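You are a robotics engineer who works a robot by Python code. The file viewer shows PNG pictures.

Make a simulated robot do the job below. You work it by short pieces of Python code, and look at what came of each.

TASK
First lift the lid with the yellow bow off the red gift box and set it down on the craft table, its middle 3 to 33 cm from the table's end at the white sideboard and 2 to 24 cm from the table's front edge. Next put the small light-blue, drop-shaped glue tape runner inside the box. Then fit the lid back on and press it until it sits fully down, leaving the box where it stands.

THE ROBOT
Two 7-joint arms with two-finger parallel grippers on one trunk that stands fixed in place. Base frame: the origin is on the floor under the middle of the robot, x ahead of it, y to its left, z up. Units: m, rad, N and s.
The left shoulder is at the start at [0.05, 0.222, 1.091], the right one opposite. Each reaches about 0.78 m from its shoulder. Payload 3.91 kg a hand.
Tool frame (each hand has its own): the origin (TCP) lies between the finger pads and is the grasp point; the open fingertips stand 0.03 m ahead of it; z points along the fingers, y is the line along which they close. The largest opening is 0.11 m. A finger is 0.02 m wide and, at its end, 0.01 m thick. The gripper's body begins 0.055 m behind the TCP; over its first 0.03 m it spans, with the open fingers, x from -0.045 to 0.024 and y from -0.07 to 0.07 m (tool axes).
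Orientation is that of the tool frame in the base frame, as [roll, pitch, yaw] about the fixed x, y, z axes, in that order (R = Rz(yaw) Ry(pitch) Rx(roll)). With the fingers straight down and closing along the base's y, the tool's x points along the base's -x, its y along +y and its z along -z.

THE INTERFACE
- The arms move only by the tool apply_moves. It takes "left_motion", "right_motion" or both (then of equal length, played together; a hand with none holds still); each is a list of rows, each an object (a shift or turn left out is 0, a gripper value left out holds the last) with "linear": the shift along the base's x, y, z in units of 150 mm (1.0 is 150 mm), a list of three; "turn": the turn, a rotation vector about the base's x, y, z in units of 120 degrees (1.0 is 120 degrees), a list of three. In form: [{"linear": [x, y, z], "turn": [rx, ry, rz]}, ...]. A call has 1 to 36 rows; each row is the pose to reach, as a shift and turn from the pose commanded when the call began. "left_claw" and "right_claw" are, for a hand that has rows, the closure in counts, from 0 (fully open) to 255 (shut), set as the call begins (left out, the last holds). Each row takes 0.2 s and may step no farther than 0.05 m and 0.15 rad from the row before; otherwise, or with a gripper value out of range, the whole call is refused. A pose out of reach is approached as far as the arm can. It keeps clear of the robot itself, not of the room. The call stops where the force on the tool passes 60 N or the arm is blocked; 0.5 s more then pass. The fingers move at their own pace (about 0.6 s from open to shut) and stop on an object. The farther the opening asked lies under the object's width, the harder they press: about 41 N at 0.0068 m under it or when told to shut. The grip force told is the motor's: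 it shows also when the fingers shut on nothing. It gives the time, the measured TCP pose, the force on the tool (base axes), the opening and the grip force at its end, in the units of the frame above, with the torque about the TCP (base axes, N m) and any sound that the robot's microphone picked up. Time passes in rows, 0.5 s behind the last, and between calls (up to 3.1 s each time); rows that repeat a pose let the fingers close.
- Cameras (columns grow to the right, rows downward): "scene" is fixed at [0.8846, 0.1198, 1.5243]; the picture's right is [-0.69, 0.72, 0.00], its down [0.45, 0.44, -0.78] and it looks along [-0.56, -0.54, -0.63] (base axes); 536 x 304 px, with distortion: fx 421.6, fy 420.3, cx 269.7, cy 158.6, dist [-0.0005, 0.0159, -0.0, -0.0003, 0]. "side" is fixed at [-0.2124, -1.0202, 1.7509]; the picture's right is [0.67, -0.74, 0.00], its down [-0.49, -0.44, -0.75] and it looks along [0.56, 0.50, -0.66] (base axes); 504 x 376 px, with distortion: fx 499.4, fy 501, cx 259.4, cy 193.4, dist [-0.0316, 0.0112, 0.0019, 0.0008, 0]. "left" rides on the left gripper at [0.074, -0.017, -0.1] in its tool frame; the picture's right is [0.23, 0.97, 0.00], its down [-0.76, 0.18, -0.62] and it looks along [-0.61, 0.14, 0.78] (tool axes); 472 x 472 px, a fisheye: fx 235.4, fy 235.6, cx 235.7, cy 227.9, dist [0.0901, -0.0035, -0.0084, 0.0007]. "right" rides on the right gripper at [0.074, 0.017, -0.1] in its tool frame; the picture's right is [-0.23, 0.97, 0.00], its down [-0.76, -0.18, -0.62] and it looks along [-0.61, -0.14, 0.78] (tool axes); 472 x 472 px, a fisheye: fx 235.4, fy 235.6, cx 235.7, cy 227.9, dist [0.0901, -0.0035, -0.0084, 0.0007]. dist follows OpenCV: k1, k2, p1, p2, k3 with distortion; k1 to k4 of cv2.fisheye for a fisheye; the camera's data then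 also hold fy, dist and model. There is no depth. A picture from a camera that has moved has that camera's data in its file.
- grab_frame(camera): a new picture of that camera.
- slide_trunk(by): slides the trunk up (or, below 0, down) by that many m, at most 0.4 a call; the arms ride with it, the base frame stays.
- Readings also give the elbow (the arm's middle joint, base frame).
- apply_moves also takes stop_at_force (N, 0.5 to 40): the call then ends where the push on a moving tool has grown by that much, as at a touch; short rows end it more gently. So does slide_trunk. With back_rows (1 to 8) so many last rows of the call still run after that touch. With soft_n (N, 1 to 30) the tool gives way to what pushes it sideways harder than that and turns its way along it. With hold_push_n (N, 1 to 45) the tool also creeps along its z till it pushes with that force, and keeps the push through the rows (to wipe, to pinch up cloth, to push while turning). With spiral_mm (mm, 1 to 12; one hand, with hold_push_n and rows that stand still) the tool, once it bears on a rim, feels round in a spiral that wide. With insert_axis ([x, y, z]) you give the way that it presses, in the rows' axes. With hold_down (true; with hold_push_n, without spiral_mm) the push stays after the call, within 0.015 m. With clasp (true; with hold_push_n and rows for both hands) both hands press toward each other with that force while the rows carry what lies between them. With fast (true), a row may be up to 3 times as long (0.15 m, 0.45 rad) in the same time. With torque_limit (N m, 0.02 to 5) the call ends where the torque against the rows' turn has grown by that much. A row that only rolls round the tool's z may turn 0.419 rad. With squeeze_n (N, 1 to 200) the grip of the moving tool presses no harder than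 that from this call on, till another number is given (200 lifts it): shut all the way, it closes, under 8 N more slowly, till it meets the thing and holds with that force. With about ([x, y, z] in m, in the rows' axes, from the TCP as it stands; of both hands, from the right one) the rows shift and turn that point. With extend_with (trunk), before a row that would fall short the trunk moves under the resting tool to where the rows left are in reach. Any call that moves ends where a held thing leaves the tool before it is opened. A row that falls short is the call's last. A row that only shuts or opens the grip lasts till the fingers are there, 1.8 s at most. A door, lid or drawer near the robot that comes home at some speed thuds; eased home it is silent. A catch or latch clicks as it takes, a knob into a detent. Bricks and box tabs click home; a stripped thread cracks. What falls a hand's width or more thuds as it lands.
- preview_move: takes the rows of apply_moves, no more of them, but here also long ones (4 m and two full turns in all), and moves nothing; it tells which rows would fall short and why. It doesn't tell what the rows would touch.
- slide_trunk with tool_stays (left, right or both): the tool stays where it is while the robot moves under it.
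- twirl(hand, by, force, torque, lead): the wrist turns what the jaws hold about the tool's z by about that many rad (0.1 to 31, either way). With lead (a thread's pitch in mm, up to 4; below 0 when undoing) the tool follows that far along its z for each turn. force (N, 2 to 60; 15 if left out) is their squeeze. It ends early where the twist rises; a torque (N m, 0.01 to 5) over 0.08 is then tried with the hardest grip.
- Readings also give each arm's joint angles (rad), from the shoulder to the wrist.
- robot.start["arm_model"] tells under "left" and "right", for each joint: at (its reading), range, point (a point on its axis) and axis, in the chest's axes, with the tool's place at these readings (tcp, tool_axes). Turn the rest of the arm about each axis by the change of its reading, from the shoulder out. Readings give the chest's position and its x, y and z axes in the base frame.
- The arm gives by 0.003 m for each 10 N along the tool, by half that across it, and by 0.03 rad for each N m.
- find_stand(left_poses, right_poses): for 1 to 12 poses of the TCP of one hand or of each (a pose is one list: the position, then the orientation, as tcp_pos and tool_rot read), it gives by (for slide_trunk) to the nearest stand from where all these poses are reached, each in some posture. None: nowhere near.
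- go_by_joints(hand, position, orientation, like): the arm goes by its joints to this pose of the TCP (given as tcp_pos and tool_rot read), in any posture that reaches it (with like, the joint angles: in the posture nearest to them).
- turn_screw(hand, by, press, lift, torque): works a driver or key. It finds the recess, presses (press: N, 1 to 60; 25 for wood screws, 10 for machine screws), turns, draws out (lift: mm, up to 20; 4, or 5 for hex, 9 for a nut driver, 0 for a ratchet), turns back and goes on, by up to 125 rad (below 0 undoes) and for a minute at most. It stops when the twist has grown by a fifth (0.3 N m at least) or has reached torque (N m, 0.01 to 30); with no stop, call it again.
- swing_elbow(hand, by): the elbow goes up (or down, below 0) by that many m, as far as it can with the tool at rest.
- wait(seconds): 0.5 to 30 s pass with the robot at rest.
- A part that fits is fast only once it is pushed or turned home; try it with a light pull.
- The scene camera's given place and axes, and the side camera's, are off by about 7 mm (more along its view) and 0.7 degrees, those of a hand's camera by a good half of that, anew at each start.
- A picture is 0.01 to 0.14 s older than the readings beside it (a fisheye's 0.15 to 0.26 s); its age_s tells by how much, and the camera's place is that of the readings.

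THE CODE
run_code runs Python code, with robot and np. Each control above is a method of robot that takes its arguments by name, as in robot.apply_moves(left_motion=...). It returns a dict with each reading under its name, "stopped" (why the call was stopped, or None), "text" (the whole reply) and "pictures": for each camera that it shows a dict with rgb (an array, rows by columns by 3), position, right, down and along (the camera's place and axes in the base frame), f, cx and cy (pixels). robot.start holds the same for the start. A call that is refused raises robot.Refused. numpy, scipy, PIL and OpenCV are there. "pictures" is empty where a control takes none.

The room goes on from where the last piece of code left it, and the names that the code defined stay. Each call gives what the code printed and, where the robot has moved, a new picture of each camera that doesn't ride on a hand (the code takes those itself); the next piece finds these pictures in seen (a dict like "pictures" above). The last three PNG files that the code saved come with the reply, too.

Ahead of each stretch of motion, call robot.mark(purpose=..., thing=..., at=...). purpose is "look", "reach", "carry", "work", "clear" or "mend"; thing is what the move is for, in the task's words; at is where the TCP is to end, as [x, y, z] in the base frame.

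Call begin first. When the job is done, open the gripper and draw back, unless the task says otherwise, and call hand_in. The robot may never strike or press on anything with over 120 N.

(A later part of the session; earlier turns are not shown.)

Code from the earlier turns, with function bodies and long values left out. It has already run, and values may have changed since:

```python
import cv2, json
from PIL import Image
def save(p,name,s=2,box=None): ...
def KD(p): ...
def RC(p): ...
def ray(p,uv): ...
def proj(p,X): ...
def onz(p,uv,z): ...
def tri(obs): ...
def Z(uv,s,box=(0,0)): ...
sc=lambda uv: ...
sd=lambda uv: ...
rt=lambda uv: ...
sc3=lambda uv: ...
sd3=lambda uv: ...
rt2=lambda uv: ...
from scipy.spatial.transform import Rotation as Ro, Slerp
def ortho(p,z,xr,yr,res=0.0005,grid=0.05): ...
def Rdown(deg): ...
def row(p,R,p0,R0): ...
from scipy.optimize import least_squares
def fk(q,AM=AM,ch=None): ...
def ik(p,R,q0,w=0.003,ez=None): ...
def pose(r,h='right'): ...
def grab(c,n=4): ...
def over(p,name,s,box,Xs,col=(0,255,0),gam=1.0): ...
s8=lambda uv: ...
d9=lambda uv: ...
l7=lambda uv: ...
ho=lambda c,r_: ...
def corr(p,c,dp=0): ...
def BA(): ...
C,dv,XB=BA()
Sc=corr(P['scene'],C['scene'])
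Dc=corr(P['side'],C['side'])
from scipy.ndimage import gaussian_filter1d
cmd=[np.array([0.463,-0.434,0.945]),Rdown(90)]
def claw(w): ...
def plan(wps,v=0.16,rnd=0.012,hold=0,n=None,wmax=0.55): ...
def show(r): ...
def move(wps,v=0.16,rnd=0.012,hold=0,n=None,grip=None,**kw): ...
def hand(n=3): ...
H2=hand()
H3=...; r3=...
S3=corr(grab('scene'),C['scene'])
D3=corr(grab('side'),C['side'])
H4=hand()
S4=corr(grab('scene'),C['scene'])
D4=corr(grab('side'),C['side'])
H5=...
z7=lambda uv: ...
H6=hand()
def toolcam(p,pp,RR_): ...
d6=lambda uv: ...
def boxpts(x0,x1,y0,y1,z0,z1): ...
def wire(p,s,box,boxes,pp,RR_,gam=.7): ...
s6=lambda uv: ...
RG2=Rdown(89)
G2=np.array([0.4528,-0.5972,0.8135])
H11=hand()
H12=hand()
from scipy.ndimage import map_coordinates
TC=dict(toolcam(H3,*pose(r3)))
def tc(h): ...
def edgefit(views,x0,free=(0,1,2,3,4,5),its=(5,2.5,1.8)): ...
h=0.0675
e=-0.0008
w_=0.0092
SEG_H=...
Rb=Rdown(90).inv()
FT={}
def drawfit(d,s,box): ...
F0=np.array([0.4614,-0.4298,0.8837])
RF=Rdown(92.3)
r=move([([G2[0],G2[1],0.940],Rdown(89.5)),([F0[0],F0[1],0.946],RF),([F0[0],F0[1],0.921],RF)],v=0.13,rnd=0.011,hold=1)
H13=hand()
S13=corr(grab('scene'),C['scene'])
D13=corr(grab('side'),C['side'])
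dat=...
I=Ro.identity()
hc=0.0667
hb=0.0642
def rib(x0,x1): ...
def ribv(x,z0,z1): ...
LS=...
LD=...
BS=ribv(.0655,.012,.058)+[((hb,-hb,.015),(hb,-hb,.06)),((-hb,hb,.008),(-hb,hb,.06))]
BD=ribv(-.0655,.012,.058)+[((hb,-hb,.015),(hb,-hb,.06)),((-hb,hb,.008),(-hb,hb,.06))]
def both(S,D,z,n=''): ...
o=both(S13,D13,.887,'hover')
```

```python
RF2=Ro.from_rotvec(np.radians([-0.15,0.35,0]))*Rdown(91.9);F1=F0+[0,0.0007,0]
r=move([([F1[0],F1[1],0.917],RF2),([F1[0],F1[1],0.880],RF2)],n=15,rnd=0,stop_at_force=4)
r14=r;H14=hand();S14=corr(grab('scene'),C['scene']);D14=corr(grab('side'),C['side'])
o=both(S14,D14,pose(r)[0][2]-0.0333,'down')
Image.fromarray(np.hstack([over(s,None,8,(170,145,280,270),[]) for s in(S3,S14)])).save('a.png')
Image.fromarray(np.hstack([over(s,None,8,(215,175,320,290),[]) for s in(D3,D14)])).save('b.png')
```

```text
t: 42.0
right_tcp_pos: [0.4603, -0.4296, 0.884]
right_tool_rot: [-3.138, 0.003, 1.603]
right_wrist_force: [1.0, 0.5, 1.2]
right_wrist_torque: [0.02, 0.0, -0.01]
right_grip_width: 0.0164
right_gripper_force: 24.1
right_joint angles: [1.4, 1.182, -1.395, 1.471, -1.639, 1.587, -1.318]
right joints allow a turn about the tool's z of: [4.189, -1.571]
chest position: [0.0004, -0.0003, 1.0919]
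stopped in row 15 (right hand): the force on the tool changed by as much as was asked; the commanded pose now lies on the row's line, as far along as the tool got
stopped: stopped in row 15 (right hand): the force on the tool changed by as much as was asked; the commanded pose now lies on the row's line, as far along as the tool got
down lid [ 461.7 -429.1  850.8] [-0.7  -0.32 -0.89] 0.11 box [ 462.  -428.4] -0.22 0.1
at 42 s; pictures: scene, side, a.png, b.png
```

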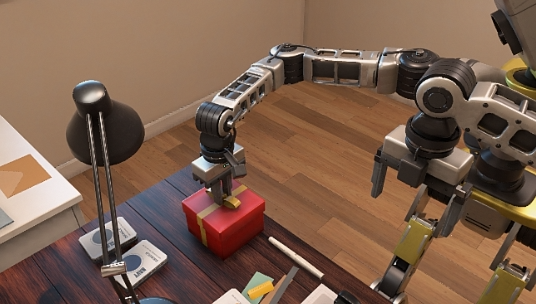

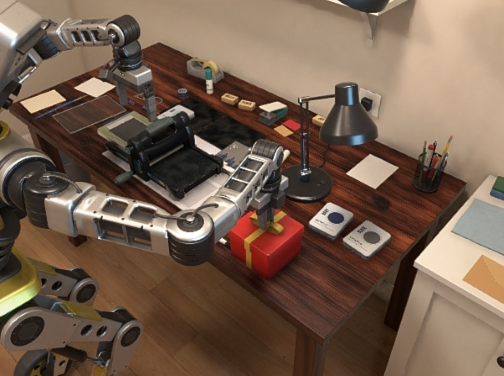

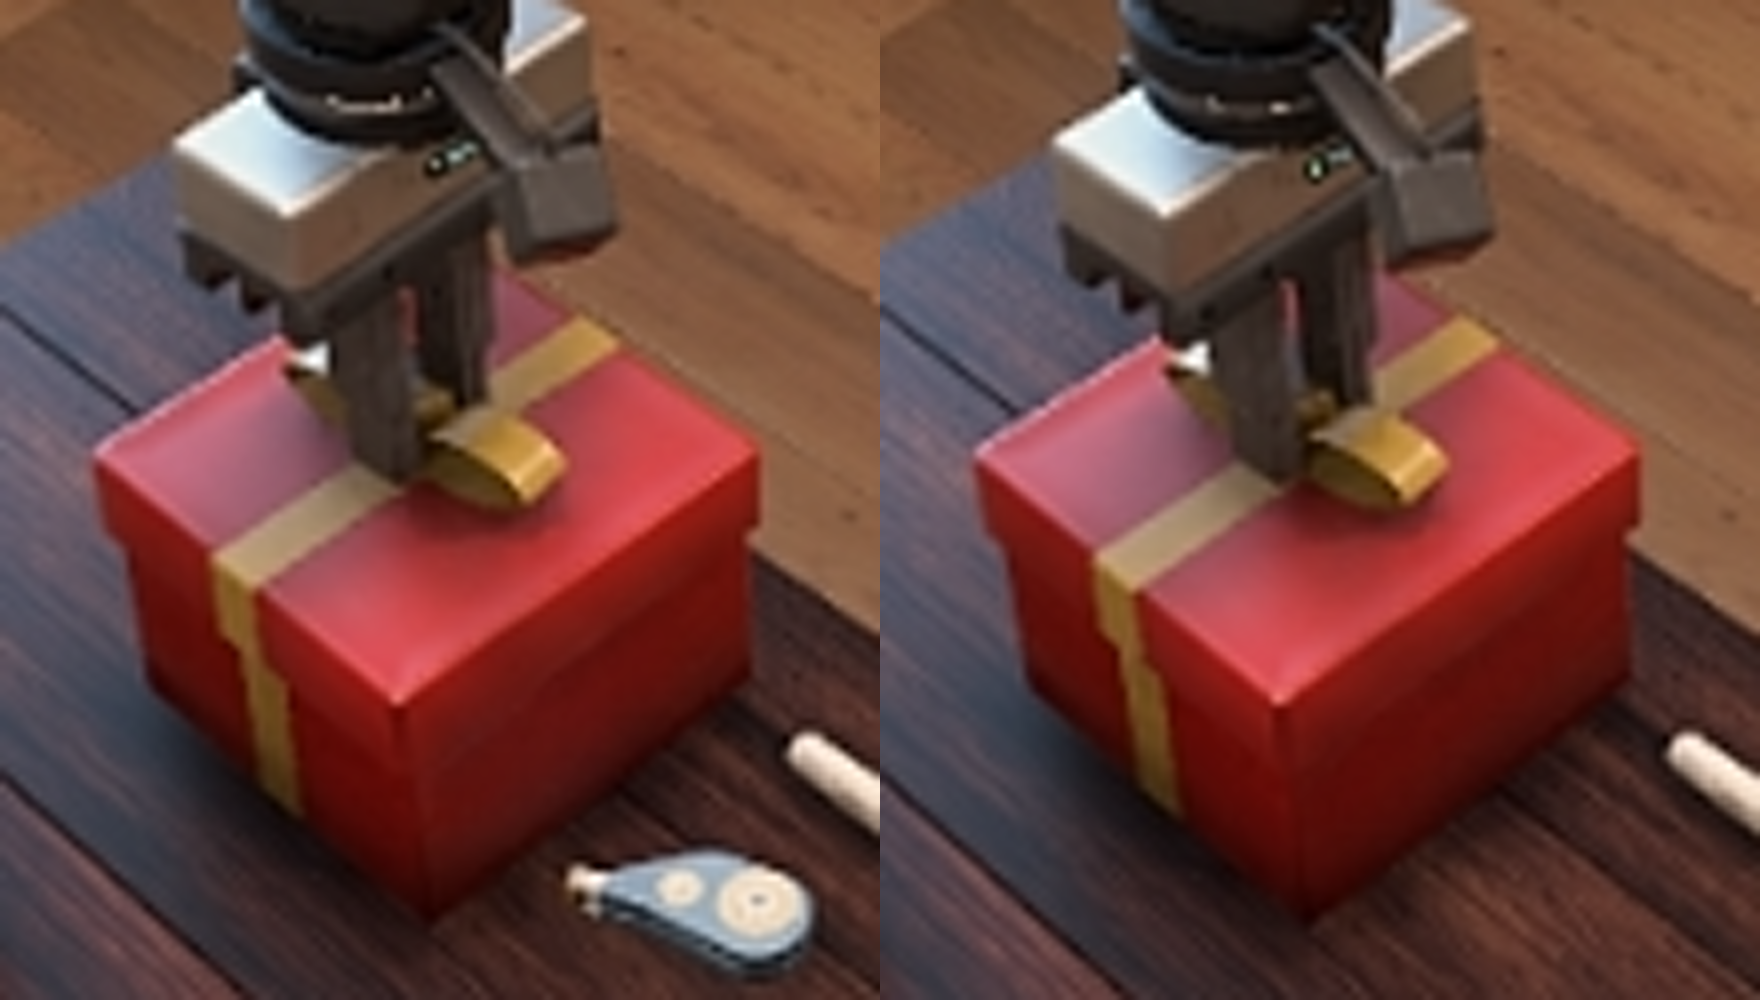

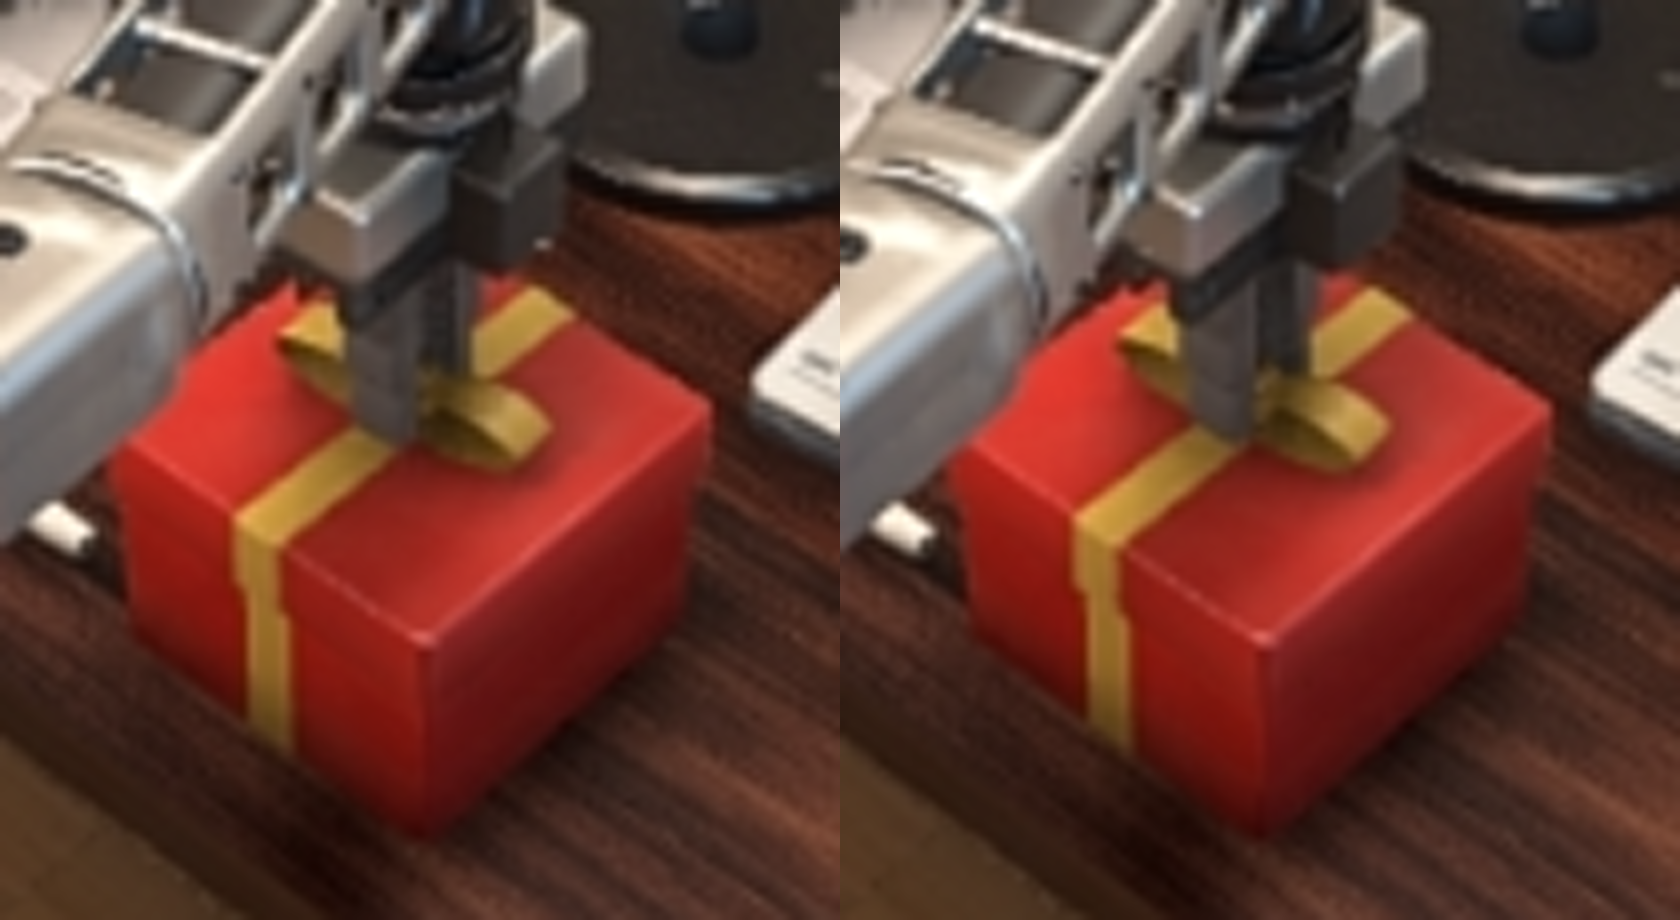

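```python
robot.mark(purpose='work',thing='lid with the yellow bow',at=[F1[0],F1[1],0.883])
r=move([(cmd[0].copy(),cmd[1])],n=1,hold=5,hold_push_n=10)
S15=corr(grab('scene'),C['scene']);D15=corr(grab('side'),C['side'])
o=both(S15,D15,0.8505,'pressed')
```

```text
t: 43.4
right_tcp_pos: [0.4612, -0.4279, 0.8826]
right_tool_rot: [-3.138, 0.005, 1.603]
right_wrist_force: [-1.4, -1.2, 8.9]
right_mean force: [-0.49, -0.55, 7.17]
right_wrist_torque: [-0.08, 0.14, 0.02]
right_grip_width: 0.0164
right_gripper_force: 24.0
right_joint angles: [1.395, 1.18, -1.395, 1.47, -1.642, 1.581, -1.318]
right joints allow a turn about the tool's z of: [4.189, -1.571]
chest position: [0.001, 0.0003, 1.0921]
stopped: None
pressed lid [ 461.7 -428.9  849.2] [-0.78 -0.34 -0.97] 0.1 box [ 462.1 -428.2] -0.24 0.1
at 43 s; pictures: scene, side
```

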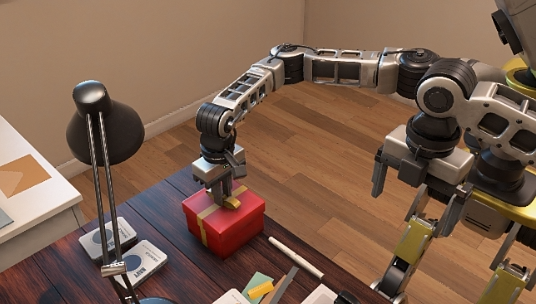

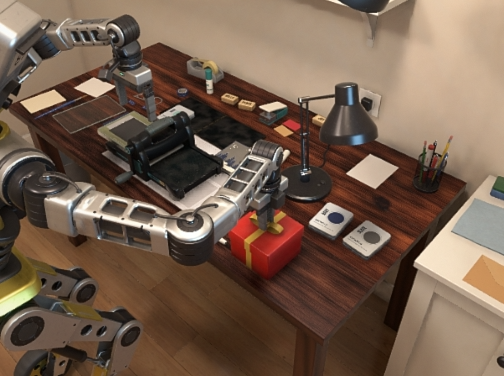

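```python
E=np.array([0.37,-0.40,1.03])
robot.mark(purpose='clear',thing='lid with the yellow bow',at=E.tolist())
r=move([(cmd[0]+[0,0,0.003],cmd[1])],n=1,grip=claw(0.034))
r=move([(cmd[0]+[0,0,0.06],cmd[1]),(E,Rdown(92))],v=0.15,grip=0)
S16=corr(grab('scene'),C['scene']);D16=corr(grab('side'),C['side']);H16=hand()
both(Sc,Dc,.850,'start');o=both(S16,D16,0.8505,'end')
Image.fromarray(np.hstack([over(s,None,4,(70,130,340,304),[]) for s in(Sc,S16)])).save('a.png')
Image.fromarray(np.hstack([over(s,None,4,(175,80,410,330),[]) for s in(Dc,D16)])).save('b.png')
save(H16,'c.png',2)
```

```text
t: 44.4
right_tcp_pos: [0.4614, -0.4276, 0.8812]
right_tool_rot: [-3.138, 0.005, 1.603]
right_wrist_force: [-0.6, 0.0, -0.2]
right_wrist_torque: [-0.01, -0.01, 0.02]
right_grip_width: 0.0337
right_gripper_force: 0.0
right_joint angles: [1.393, 1.18, -1.396, 1.473, -1.644, 1.578, -1.316]
right joints allow a turn about the tool's z of: [4.189, -1.571]
chest position: [0.0015, -0.0001, 1.092]
stopped: None
t: 46.7
right_tcp_pos: [0.371, -0.4026, 1.0247]
right_tool_rot: [-3.138, 0.003, 1.603]
right_wrist_force: [0.8, -0.1, 0.0]
right_wrist_torque: [-0.03, -0.01, 0.0]
right_grip_width: 0.1097
right_gripper_force: 0.0
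right_joint angles: [1.621, 1.365, -1.208, 1.833, -1.447, 1.97, -1.108]
right joints allow a turn about the tool's z of: [4.014, -1.745]
chest position: [0.0001, 0.0005, 1.0911]
stopped: None
start lid [ 461.  -429.5  851. ] [-0.41 -0.25 -0.31] 0.1 box [ 461.1 -429. ] 0.16 0.1
end lid [ 461.6 -428.9  851. ] [-0.49 -0.31 -0.88] 0.11 box [ 462.3 -427.9] -0.18 0.1
at 47 s; pictures: scene, side, b.png, c.png
```

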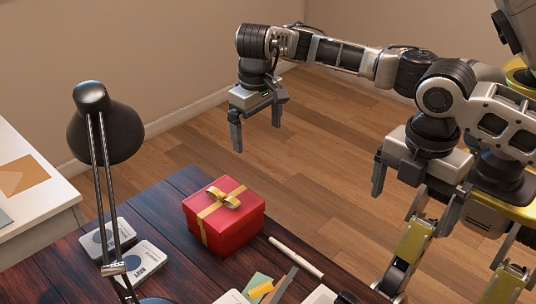

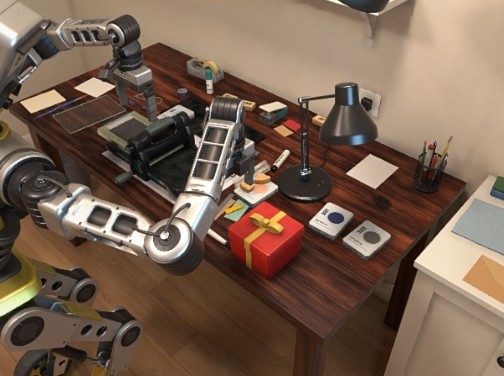

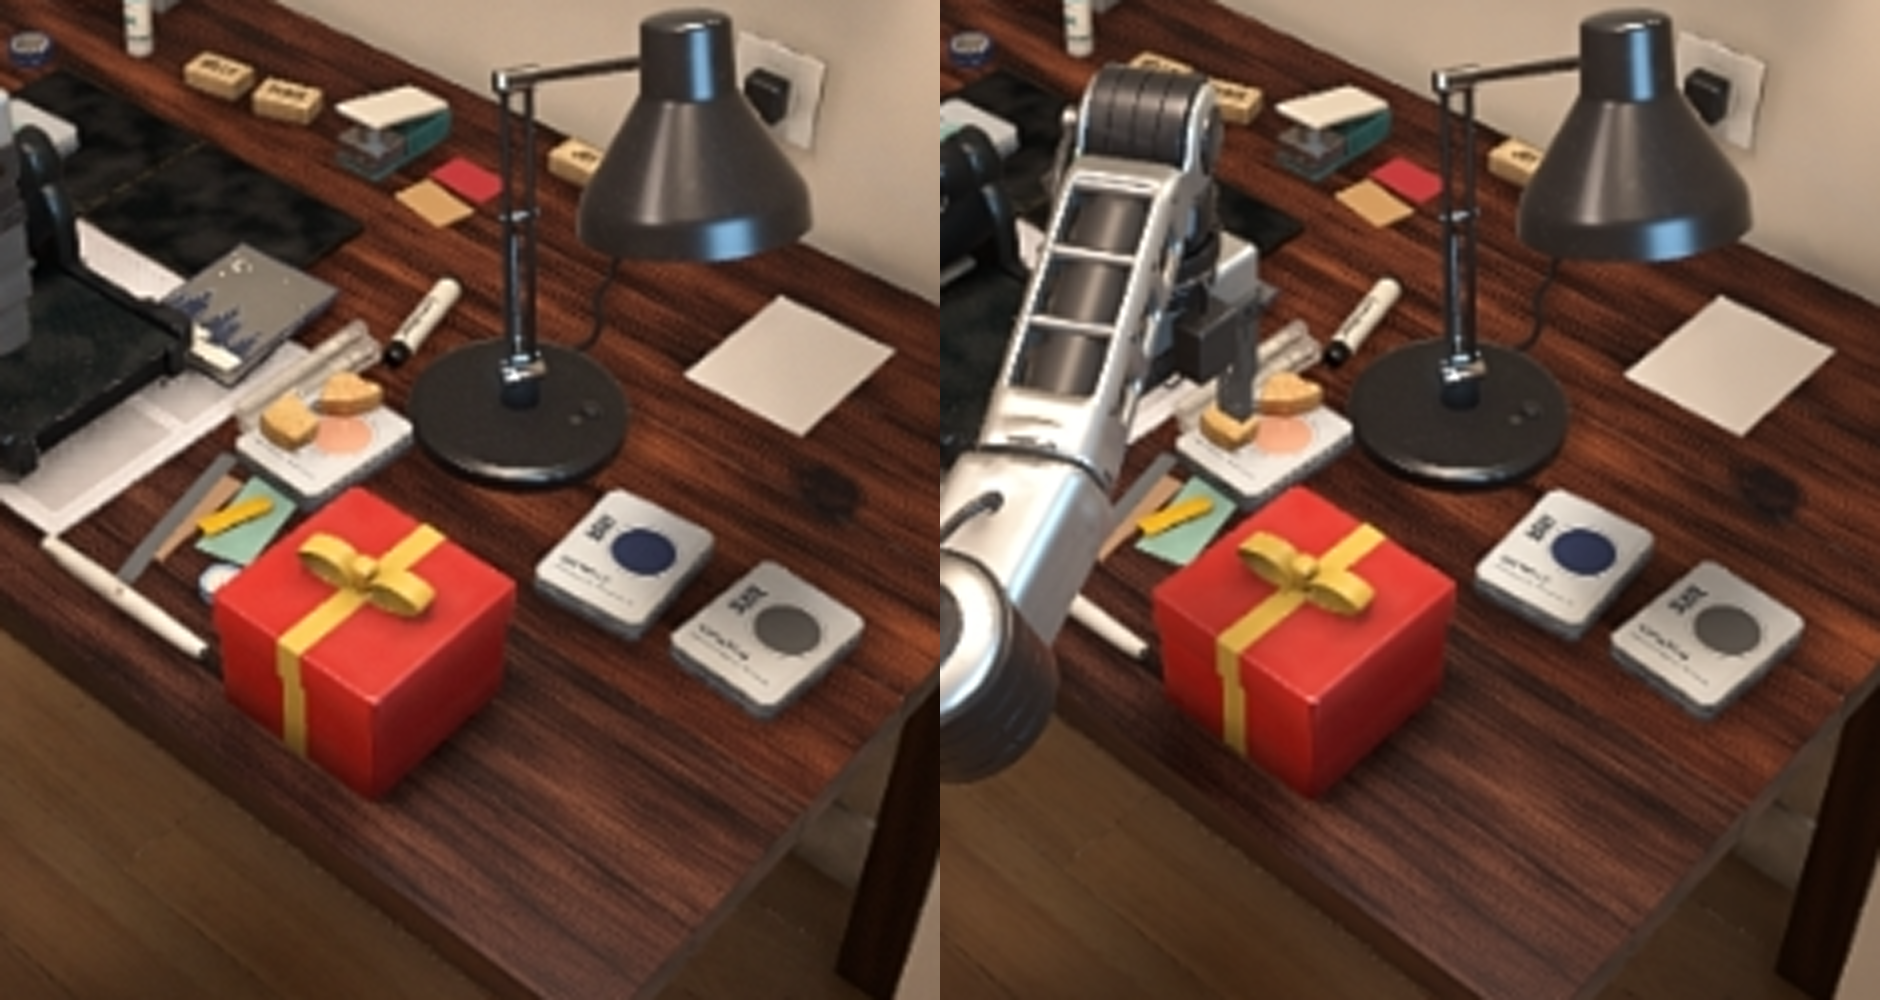

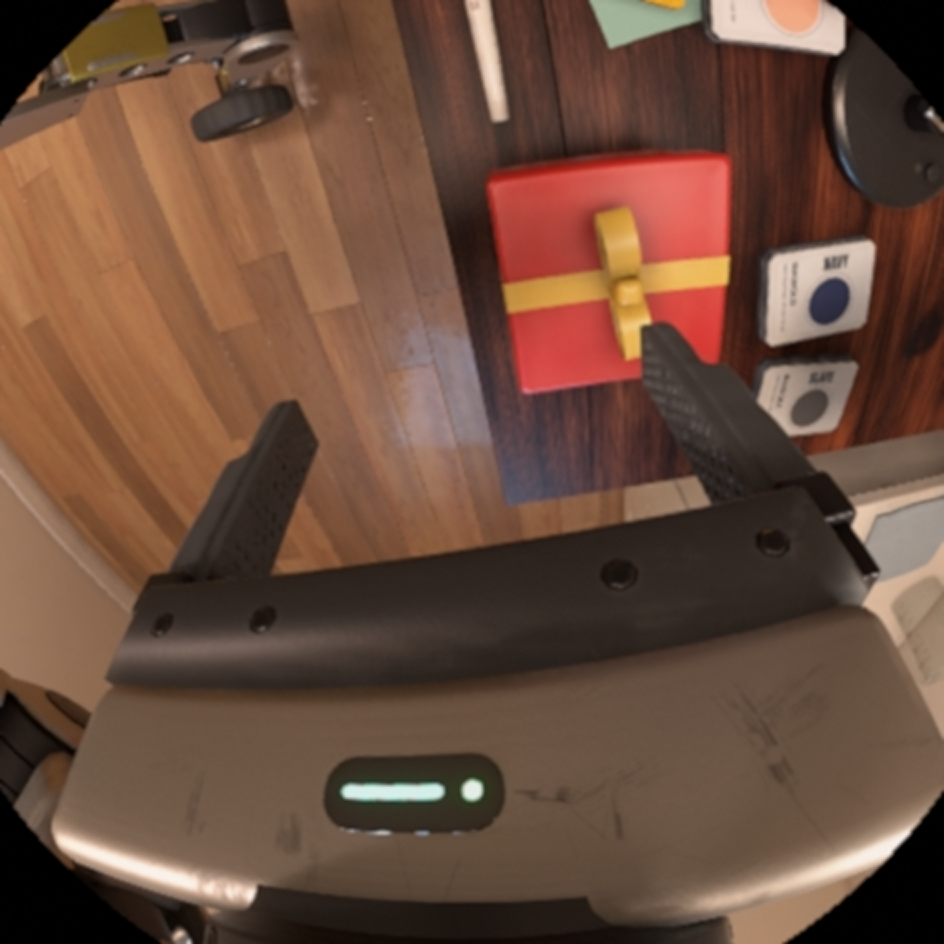

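Request:
hand_in()

```text
Handed in.
```

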